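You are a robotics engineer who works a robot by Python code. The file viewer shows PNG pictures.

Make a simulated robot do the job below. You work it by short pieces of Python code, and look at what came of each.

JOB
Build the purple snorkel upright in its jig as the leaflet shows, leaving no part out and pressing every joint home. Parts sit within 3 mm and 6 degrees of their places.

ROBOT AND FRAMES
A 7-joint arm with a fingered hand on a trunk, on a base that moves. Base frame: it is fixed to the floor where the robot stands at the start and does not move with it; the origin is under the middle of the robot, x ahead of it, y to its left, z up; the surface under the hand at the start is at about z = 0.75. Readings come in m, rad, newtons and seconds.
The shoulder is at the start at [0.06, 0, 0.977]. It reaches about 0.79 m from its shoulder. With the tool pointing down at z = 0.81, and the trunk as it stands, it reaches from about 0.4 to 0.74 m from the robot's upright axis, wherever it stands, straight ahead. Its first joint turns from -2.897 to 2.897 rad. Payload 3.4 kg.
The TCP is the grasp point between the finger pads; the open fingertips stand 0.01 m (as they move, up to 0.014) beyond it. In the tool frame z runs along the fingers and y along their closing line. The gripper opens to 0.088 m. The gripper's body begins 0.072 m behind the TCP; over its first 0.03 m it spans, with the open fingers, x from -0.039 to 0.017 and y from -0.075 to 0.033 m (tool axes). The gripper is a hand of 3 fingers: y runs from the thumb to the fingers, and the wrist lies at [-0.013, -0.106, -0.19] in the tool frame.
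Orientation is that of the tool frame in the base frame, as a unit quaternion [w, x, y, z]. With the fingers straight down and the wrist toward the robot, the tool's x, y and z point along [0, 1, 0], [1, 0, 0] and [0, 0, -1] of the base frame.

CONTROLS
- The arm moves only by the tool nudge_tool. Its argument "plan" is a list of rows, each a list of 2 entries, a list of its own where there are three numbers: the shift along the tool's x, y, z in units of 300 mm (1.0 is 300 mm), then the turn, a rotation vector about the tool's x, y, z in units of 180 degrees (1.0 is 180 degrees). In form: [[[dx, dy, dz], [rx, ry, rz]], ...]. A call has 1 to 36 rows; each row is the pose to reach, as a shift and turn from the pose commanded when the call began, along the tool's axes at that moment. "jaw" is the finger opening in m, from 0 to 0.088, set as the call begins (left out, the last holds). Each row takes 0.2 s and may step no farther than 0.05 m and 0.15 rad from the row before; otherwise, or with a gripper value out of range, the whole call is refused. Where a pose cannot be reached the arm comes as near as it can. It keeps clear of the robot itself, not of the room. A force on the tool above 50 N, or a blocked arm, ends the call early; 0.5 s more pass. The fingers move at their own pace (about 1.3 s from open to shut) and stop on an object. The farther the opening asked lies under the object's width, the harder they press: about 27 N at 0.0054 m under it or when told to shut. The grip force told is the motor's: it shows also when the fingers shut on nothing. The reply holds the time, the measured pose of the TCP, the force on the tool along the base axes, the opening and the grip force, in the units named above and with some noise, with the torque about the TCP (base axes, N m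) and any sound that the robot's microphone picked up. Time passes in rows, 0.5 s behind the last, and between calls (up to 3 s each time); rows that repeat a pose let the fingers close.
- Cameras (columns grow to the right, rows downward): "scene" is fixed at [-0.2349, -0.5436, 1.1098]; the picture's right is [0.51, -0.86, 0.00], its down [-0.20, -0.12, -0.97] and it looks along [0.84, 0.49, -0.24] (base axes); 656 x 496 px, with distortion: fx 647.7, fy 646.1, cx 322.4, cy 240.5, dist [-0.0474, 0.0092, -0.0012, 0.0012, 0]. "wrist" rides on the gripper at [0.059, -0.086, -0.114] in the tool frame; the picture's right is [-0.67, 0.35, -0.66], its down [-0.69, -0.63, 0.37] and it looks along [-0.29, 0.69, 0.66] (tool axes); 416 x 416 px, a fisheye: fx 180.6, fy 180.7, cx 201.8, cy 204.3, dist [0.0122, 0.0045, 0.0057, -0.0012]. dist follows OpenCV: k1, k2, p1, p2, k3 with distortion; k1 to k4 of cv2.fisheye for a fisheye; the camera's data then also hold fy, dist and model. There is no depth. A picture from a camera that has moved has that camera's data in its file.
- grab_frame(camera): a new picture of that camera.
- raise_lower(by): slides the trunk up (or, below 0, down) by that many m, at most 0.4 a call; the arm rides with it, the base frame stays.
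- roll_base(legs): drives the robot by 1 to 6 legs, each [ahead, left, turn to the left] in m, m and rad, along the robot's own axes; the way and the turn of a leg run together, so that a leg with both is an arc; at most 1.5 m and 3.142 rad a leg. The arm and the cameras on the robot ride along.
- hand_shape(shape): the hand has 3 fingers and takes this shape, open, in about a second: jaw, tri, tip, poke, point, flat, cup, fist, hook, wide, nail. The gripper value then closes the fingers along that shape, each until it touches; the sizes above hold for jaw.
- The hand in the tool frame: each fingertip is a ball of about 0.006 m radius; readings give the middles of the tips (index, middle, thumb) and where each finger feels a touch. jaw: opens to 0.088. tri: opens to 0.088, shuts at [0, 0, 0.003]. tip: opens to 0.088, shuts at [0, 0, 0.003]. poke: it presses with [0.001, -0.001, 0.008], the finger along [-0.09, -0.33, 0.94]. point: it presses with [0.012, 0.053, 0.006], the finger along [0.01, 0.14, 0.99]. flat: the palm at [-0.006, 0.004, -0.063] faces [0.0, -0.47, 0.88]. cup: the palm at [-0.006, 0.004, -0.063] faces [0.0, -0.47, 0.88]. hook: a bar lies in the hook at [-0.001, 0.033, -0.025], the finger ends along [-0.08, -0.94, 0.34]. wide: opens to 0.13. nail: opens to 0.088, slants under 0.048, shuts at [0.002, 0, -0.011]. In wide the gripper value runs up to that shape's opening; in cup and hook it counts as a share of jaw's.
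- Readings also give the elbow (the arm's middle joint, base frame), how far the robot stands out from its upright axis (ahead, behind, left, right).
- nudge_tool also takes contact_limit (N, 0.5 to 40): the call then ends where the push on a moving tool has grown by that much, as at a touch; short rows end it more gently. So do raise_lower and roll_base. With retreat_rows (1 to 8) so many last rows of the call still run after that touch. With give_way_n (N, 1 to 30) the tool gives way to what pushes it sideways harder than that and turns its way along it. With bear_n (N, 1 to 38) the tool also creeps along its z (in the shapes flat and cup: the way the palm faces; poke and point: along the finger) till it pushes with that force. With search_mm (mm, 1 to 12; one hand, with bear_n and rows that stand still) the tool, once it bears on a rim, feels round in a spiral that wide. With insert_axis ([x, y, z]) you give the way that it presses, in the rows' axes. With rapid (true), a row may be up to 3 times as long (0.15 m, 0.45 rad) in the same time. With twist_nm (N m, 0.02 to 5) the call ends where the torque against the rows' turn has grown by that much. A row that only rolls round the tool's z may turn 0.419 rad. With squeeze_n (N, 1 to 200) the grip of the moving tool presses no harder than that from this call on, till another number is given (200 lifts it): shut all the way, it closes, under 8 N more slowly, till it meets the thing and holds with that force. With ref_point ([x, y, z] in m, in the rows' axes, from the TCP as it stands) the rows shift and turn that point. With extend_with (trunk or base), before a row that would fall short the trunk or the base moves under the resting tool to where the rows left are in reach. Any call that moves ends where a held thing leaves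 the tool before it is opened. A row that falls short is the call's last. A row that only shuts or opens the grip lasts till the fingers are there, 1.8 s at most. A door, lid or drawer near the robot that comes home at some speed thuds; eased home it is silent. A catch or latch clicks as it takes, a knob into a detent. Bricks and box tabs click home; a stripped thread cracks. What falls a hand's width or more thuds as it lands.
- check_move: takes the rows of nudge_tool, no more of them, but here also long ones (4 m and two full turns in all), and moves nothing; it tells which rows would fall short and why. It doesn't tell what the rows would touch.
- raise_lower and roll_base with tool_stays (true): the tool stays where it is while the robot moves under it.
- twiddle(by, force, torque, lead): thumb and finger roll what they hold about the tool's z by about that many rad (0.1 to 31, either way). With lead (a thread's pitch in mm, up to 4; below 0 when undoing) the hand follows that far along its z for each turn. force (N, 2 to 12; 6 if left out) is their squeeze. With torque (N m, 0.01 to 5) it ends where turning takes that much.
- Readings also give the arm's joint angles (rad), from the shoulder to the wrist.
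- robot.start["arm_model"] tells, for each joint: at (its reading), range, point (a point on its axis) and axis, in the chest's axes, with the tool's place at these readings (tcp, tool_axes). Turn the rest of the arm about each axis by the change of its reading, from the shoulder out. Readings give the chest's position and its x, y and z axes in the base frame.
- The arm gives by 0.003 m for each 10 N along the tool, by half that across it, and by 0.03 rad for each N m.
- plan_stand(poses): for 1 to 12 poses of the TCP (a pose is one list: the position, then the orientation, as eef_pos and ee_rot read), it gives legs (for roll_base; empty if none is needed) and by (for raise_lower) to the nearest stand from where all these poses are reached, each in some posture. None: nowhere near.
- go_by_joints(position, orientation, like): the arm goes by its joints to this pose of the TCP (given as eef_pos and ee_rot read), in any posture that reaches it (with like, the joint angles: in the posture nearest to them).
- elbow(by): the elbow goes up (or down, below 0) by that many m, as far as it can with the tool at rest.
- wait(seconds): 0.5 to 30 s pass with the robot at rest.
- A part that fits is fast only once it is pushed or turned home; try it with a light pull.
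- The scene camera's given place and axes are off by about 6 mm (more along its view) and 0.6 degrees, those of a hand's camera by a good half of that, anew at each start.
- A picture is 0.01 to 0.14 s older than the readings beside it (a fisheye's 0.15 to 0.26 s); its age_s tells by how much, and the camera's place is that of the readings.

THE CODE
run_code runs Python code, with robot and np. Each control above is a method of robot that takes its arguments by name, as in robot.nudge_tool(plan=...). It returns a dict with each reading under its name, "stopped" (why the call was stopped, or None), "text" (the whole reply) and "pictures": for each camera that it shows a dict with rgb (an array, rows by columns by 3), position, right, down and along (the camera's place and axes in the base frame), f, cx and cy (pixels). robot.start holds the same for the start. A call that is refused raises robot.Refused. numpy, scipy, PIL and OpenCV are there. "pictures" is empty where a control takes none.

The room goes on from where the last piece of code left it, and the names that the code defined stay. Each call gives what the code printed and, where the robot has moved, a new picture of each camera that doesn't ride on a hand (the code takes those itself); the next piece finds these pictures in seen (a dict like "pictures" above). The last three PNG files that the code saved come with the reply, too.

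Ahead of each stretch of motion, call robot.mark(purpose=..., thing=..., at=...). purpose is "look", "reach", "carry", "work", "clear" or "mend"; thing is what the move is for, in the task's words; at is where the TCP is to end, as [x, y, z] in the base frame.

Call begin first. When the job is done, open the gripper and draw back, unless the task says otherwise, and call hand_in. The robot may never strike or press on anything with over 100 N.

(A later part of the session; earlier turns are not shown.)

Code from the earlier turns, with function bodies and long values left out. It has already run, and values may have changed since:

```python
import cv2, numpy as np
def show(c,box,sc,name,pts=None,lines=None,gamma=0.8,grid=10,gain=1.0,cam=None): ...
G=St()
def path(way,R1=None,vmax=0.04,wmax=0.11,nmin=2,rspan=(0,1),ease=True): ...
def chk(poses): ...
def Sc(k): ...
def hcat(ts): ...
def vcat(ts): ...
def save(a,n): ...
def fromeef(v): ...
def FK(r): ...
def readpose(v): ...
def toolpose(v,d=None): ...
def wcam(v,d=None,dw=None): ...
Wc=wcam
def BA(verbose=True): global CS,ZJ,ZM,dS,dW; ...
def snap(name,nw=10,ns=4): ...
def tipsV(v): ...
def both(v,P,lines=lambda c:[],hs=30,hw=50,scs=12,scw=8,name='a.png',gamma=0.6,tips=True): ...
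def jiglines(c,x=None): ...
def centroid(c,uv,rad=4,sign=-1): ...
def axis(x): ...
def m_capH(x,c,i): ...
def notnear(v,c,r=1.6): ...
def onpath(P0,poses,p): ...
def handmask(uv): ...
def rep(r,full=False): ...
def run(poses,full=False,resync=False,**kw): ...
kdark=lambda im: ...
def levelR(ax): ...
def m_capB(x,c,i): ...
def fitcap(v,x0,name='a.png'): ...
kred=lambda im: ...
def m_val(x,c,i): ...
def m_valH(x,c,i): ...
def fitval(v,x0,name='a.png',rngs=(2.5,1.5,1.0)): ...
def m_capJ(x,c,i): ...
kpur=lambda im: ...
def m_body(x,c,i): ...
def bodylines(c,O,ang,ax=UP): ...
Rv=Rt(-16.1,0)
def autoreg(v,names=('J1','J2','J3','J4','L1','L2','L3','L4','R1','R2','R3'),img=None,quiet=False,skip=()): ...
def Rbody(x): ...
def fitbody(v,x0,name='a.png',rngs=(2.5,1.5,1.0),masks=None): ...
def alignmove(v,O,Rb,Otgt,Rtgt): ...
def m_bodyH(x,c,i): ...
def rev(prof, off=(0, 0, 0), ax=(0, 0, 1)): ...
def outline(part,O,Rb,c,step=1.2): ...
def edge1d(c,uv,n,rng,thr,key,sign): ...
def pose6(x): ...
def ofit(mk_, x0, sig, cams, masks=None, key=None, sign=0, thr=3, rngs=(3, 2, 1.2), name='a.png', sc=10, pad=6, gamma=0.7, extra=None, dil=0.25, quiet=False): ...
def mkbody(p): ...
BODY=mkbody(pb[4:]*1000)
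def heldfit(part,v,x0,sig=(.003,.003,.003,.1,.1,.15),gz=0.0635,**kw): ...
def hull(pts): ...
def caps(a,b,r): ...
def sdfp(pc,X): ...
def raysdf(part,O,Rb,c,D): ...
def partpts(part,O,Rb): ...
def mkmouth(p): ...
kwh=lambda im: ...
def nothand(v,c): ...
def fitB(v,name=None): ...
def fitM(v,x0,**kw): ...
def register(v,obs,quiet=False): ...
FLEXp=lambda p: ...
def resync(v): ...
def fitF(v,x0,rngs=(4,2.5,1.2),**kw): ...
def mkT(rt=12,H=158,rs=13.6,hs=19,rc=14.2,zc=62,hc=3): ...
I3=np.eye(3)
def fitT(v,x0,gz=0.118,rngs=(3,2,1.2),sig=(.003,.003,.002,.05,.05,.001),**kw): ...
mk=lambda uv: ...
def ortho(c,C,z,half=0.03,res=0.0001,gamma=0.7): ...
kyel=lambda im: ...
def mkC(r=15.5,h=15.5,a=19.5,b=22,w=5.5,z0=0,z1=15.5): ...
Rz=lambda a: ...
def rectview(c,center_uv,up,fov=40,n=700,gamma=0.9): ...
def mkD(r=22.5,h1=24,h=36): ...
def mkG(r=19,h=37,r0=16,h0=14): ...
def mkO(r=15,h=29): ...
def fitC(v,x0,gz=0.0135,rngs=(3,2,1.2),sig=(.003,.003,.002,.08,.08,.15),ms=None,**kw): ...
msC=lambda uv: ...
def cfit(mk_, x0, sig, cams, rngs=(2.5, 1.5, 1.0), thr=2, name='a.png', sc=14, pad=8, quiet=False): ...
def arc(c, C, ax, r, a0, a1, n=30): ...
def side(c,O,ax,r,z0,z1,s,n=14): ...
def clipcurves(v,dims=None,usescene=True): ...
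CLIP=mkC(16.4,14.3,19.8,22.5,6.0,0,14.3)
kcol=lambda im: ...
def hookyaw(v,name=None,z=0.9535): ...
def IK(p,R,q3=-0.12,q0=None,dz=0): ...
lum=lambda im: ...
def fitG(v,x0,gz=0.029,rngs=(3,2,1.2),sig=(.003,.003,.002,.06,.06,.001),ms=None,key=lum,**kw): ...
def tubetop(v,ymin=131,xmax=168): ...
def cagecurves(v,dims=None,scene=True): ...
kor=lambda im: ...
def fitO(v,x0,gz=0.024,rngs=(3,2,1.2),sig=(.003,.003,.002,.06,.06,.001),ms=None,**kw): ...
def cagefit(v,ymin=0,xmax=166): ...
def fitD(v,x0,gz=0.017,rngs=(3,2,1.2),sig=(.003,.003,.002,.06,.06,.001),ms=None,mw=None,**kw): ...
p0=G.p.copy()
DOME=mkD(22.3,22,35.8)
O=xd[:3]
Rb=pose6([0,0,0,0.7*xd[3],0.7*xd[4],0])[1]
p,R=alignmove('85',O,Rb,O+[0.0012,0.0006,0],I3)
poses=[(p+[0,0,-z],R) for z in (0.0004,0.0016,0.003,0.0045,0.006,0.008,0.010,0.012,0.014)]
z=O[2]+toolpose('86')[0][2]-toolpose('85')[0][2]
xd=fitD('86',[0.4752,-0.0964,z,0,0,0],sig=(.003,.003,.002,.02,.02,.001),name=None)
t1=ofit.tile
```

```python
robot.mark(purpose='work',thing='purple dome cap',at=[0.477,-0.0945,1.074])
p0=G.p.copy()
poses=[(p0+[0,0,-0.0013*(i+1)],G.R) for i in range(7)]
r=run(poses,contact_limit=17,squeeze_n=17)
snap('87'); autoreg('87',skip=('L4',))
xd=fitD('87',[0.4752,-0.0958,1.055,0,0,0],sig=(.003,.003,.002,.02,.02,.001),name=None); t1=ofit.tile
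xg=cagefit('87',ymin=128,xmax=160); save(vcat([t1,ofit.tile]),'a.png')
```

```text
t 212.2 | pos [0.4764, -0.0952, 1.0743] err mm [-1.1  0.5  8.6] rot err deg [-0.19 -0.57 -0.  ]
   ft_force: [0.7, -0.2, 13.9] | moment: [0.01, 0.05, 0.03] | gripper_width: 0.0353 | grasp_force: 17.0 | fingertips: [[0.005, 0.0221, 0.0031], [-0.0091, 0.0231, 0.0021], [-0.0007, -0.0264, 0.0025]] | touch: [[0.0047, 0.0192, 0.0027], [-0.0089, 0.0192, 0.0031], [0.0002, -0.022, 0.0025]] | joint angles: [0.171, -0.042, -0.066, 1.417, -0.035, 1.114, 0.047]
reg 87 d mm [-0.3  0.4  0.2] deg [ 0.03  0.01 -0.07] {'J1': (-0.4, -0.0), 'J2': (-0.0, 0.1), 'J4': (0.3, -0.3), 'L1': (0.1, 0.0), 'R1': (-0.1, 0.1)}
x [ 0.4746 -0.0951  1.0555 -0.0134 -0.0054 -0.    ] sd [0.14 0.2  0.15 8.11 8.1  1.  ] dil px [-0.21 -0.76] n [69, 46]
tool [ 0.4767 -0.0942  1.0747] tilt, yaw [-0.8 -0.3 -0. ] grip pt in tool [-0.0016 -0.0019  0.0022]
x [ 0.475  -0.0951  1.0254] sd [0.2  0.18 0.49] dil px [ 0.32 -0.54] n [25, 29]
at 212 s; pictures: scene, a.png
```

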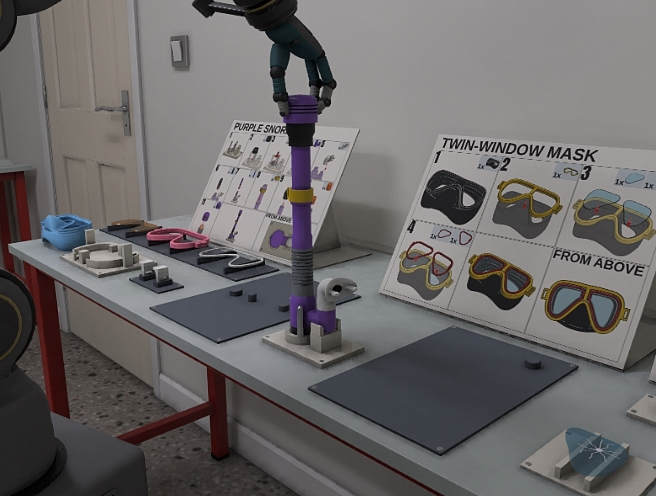

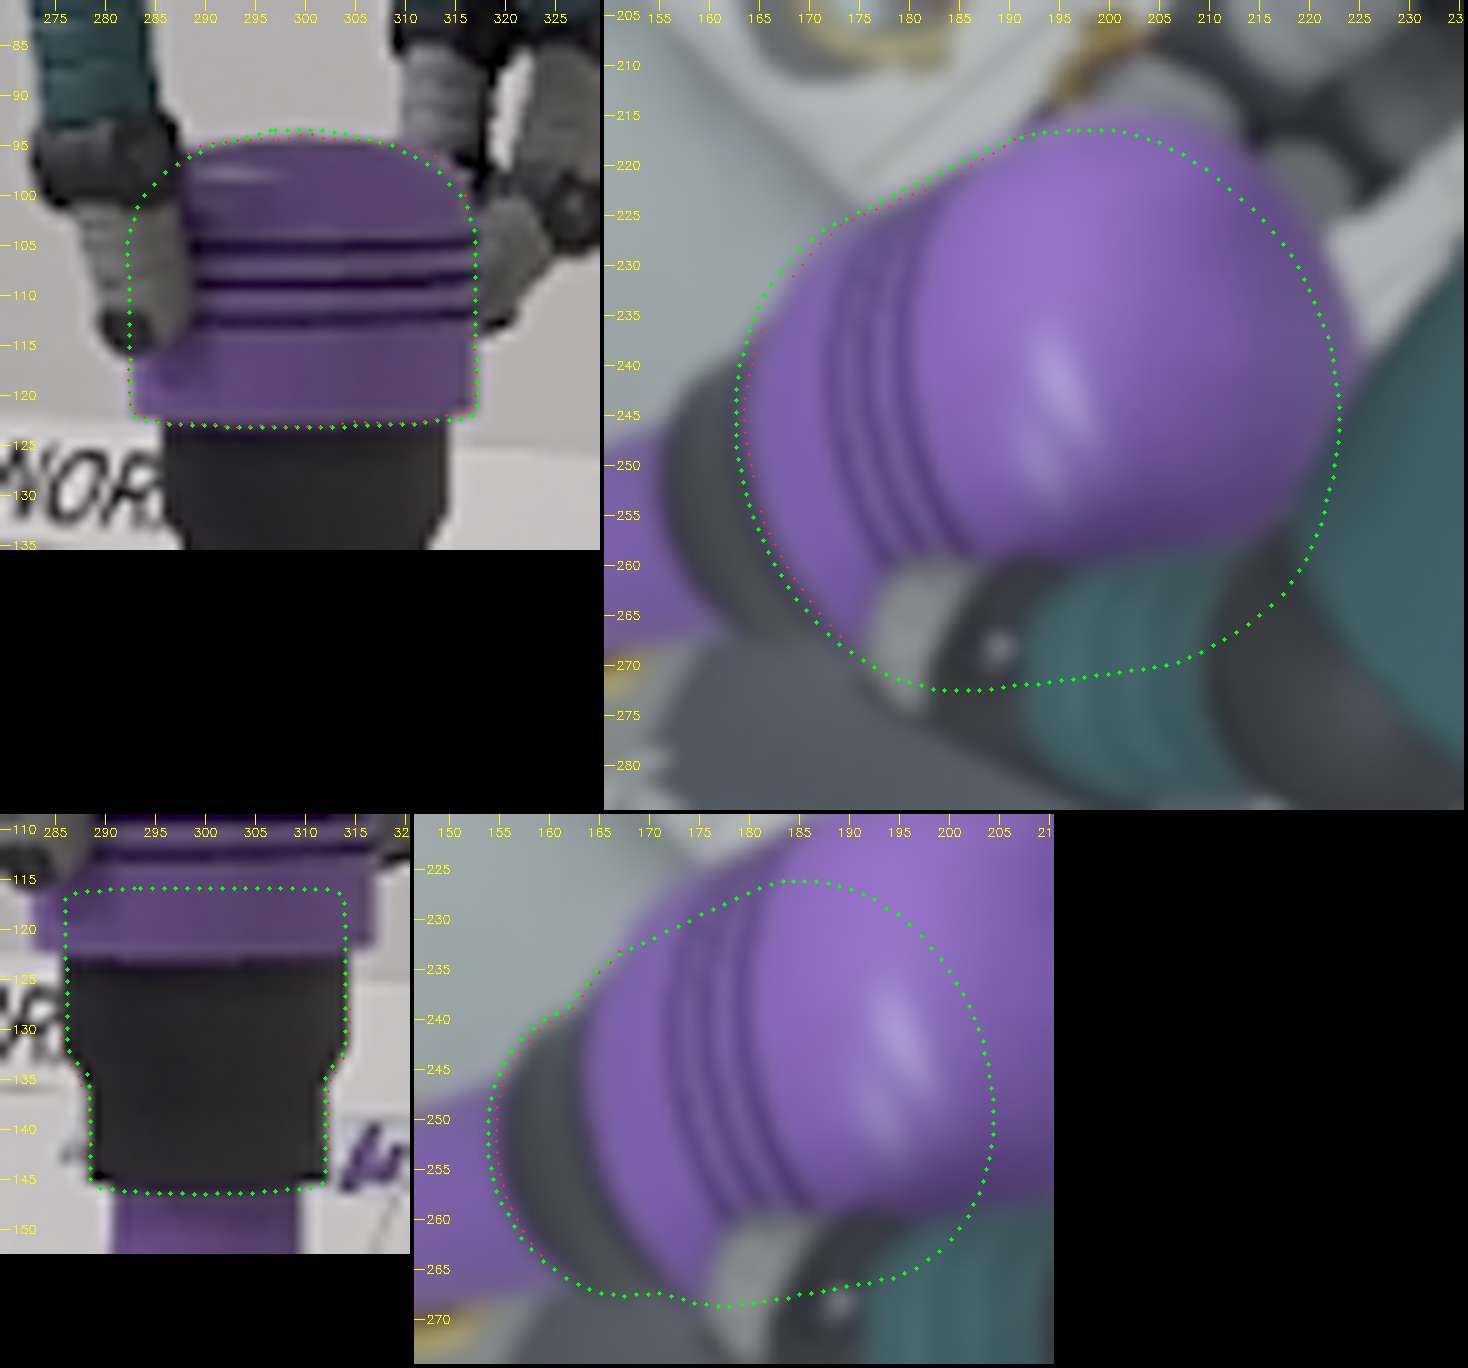

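```python
robot.mark(purpose='clear',thing='purple dome cap',at=[0.39,-0.075,1.16])
p0=G.p.copy()
r=run([(p0+[0,0,0.004],G.R),(p0+[0,0,0.0072],G.R),(p0+[0,0,0.008],G.R)],jaw=0.07,squeeze_n=200)
if r['gripper_width']>0.05:
    p0=G.p.copy()
    poses=path([p0+[0,0,0.022],p0+[-0.008,0.002,0.048],[0.43,-0.085,1.15],[0.39,-0.075,1.16]],Rv,vmax=0.022)
    c=chk(poses)
    if 'every row is in reach' in c['text']: r=run(poses,full=True)
snap('88'); autoreg('88',skip=('L4',))
cs,cw=Sc('88'),Wc('88')
save(hcat([show(cs,(250,85,375,375),4,None,gamma=0.8),cv2.resize(np.clip(np.asarray(cw['rgb'],float),0,255).astype(np.uint8),None,fx=2.7,fy=2.7,interpolation=cv2.INTER_CUBIC)]),'a.png')
```

```text
t 213.4 | pos [0.4774, -0.095, 1.0754] err mm [-0.1  0.7  1.7] rot err deg [-0.24 -0.32 -0.  ]
   ft_force: [0.6, 0.1, -1.1] | moment: [-0.02, -0.04, 0.0] | gripper_width: 0.0688 | grasp_force: 0.1 | fingertips: [[0.0062, 0.0401, 0.0047], [-0.0091, 0.0402, 0.0041], [0.0002, -0.0409, 0.0028]] | joint angles: [0.173, -0.04, -0.068, 1.405, -0.033, 1.127, 0.044]
every row is in reach
fingertips at the last pose, as now bent (base frame): [[0.43, -0.079, 1.157], [0.426, -0.094, 1.157], [0.351, -0.062, 1.158]]
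t: 215.6
eef_pos: [0.3905, -0.073, 1.1593]
ee_rot: [0.003, 0.799, 0.601, 0.0]
ft_force: [0.4, 0.6, -0.1]
moment: [0.01, 0.0, -0.01]
gripper_width: 0.0704
grasp_force: 0.0
shape: jaw
fingertips: [[0.0055, 0.0406, 0.0027], [-0.0091, 0.0402, 0.0041], [-0.0005, -0.0413, 0.0028]]
joint angles: [0.164, -0.218, -0.056, 1.283, -0.051, 1.429, 0.047]
elbow: [0.0396, 0.0006, 1.1675]
joints allow a turn about the tool's z of: [1.222, -1.222]
trunk travel left (down, up): [-0.38, 0.21]
robot x, y, heading: [-0.0003, 0.0029, 0.004]
stands out: [0.449, 0.245, 0.24, 0.237]
chest position: [-0.0005, 0.0012, 0.9063]
chest axes: [[1.0, 0.0, 0.0007], [0.0, 1.0, -0.0005], [-0.0007, 0.0005, 1.0]]
reg 88 d mm [ 0.7 -0.8  0.4] deg [-0.05 -0.07 -0.05] {'L1': (0.3, 0.2), 'L2': (-0.0, -0.3)}
at 216 s; pictures: scene, a.png
```

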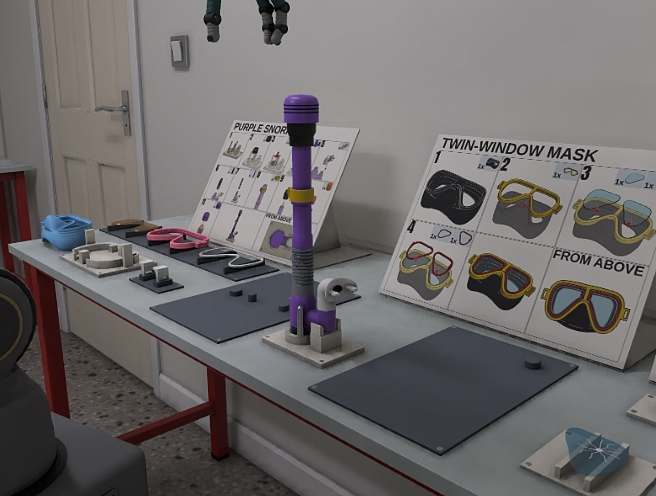

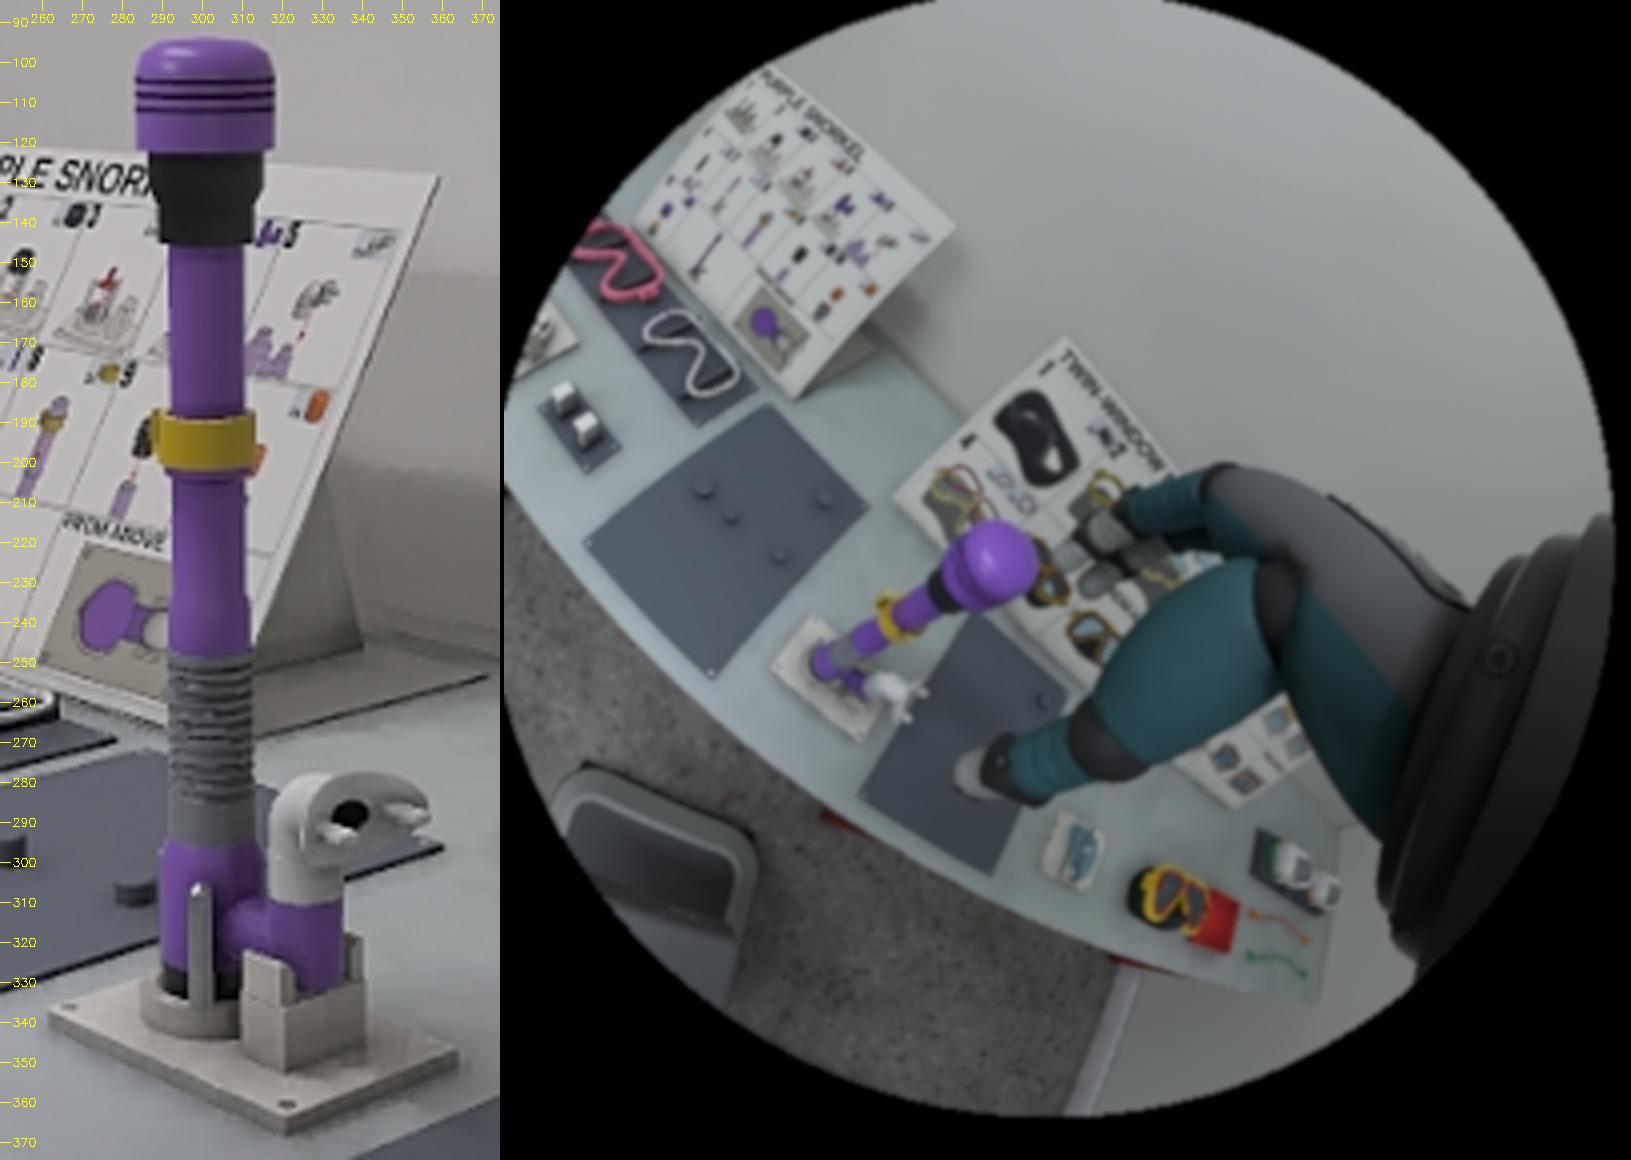

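```python
cs,cw=Sc('88'),Wc('88')
xd=ofit(lambda x:(DOME,*pose6(np.r_[x,0])),[0.4752,-0.0962,1.0556,0,0],[.003,.003,.002,.01,.01],[cs,cw],key=kpur,sign=1,thr=3,rngs=(2,1.2),sc=8,name=None); t1=ofit.tile
x=ofit(lambda x:(CLIP,x[:3],Rz(x[3])),[0.475,-0.096,0.9538,np.radians(73)],[.001,.001,.001,.15],[cs,cw],masks=[lambda uv:(np.abs(uv[:,0]-301)>10)|(uv[:,1]>200),None],key=kyel,sign=1,thr=3,rngs=(2,1.2),sc=12,name=None); print('hook',np.degrees(x[3])); t2=ofit.tile
xb=ofit(lambda x:(BODY,*pose6(x)),[0.4753,-0.0956,0.7695,0,0,np.radians(-105.5)],[.001,.001,.001,.005,.005,.05],[cs,cw],key=kpur,sign=1,thr=3,rngs=(1.5,1.0),sc=7,name=None); print('body yaw',np.degrees(xb[5]))
print('lean deg',np.degrees(np.linalg.norm(xd[:2]-xb[:2])/(xd[2]-xb[2])))
save(vcat([t1,t2,ofit.tile]),'a.png')
A=np.asarray(Sc('0')['rgb'],float); B=np.asarray(cs['rgb'],float); B2=B*A.mean((0,1))/B.mean((0,1))
save(hcat([np.clip(A,0,255).astype(np.uint8),np.clip(np.abs(A-B)*4,0,255).astype(np.uint8)]),'b.png')
```

```text
x [ 0.4754 -0.0961  1.0559 -0.0065 -0.0034] sd [0.17 0.14 0.15 6.67 5.96] dil px [-0.01 -0.05] n [95, 69]
x [ 0.4748 -0.0959  0.9539  1.2622] sd [ 0.32  0.24  0.19 26.77] dil px [-0.15 -0.06] n [41, 35]
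hook 72.31930453516509
x [ 0.4752 -0.0956  0.7691  0.0004 -0.0002 -1.8364] sd [0.43 0.29 0.35 4.59 4.32 8.09] dil px [0.42 0.1 ] n [69, 35]
body yaw -105.21976911794978
lean deg 0.10459636136629484
at 216 s; pictures: a.png, b.png
```

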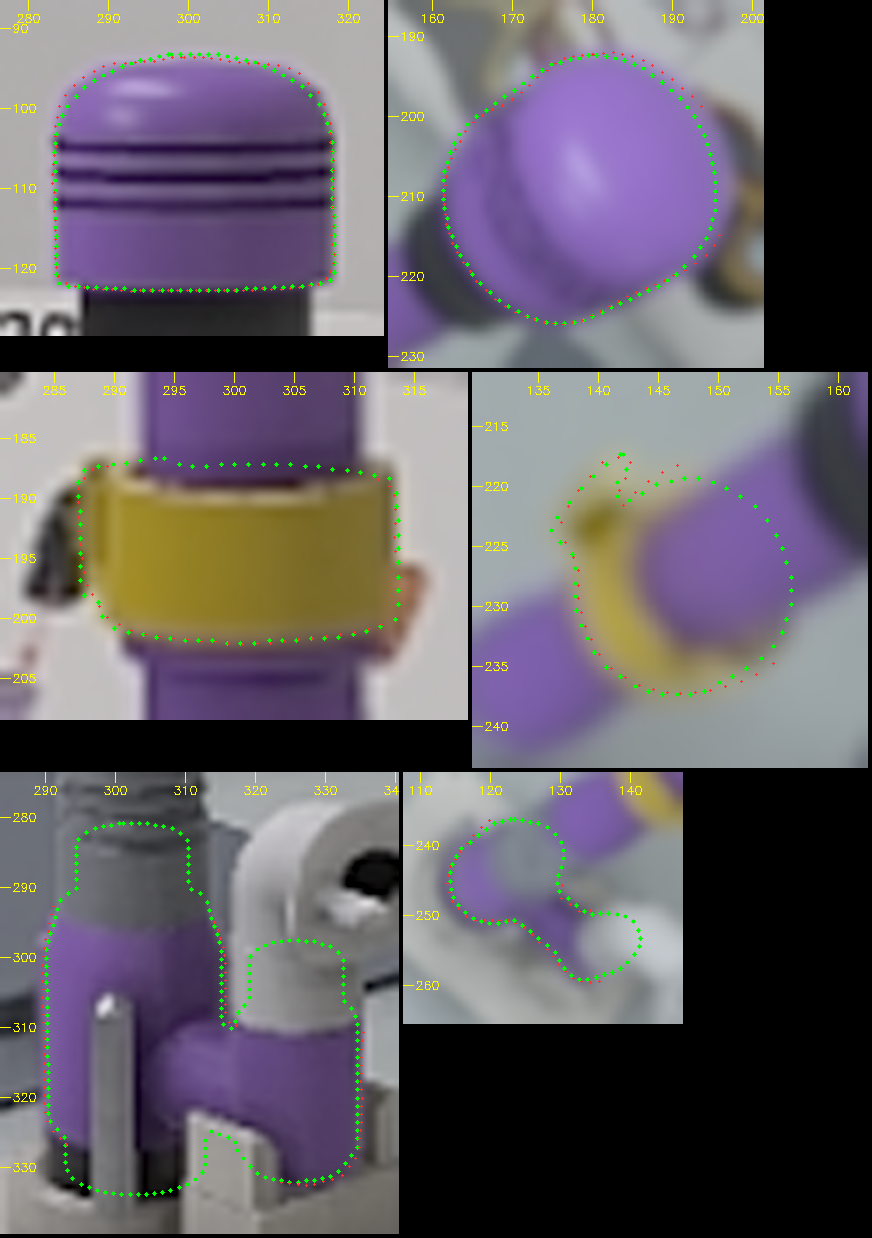

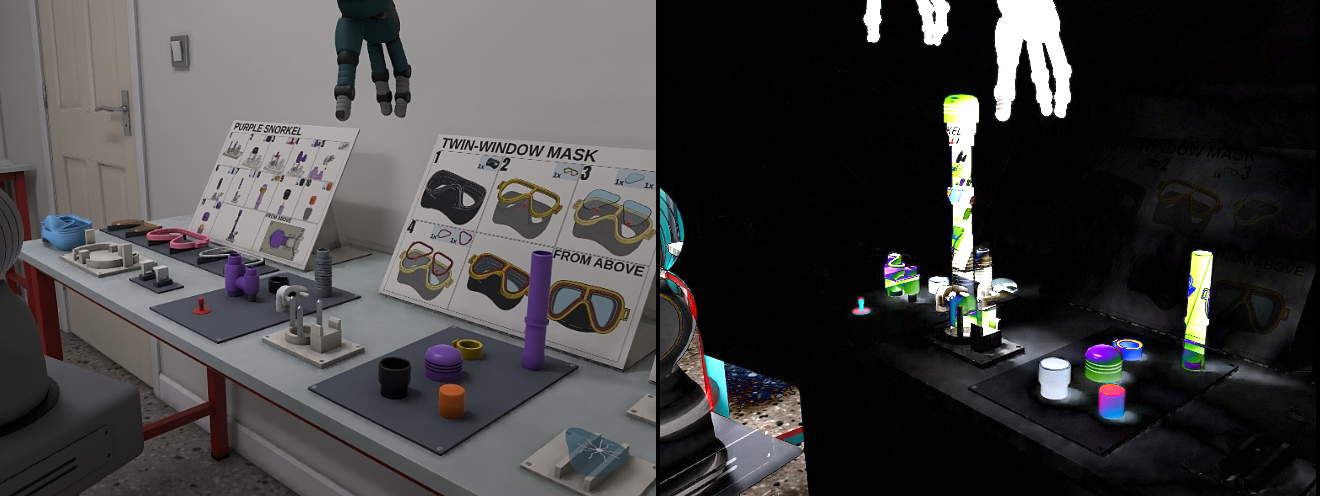

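View /workdir/runs/start0/b.png

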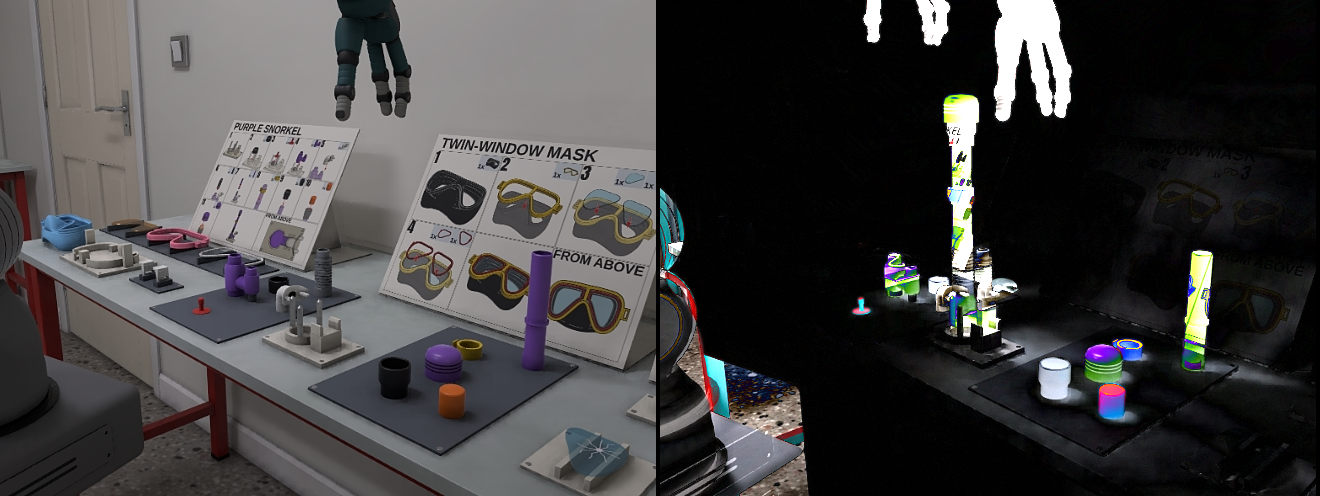

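Request:
hand_in()

```text
Handed in.
```

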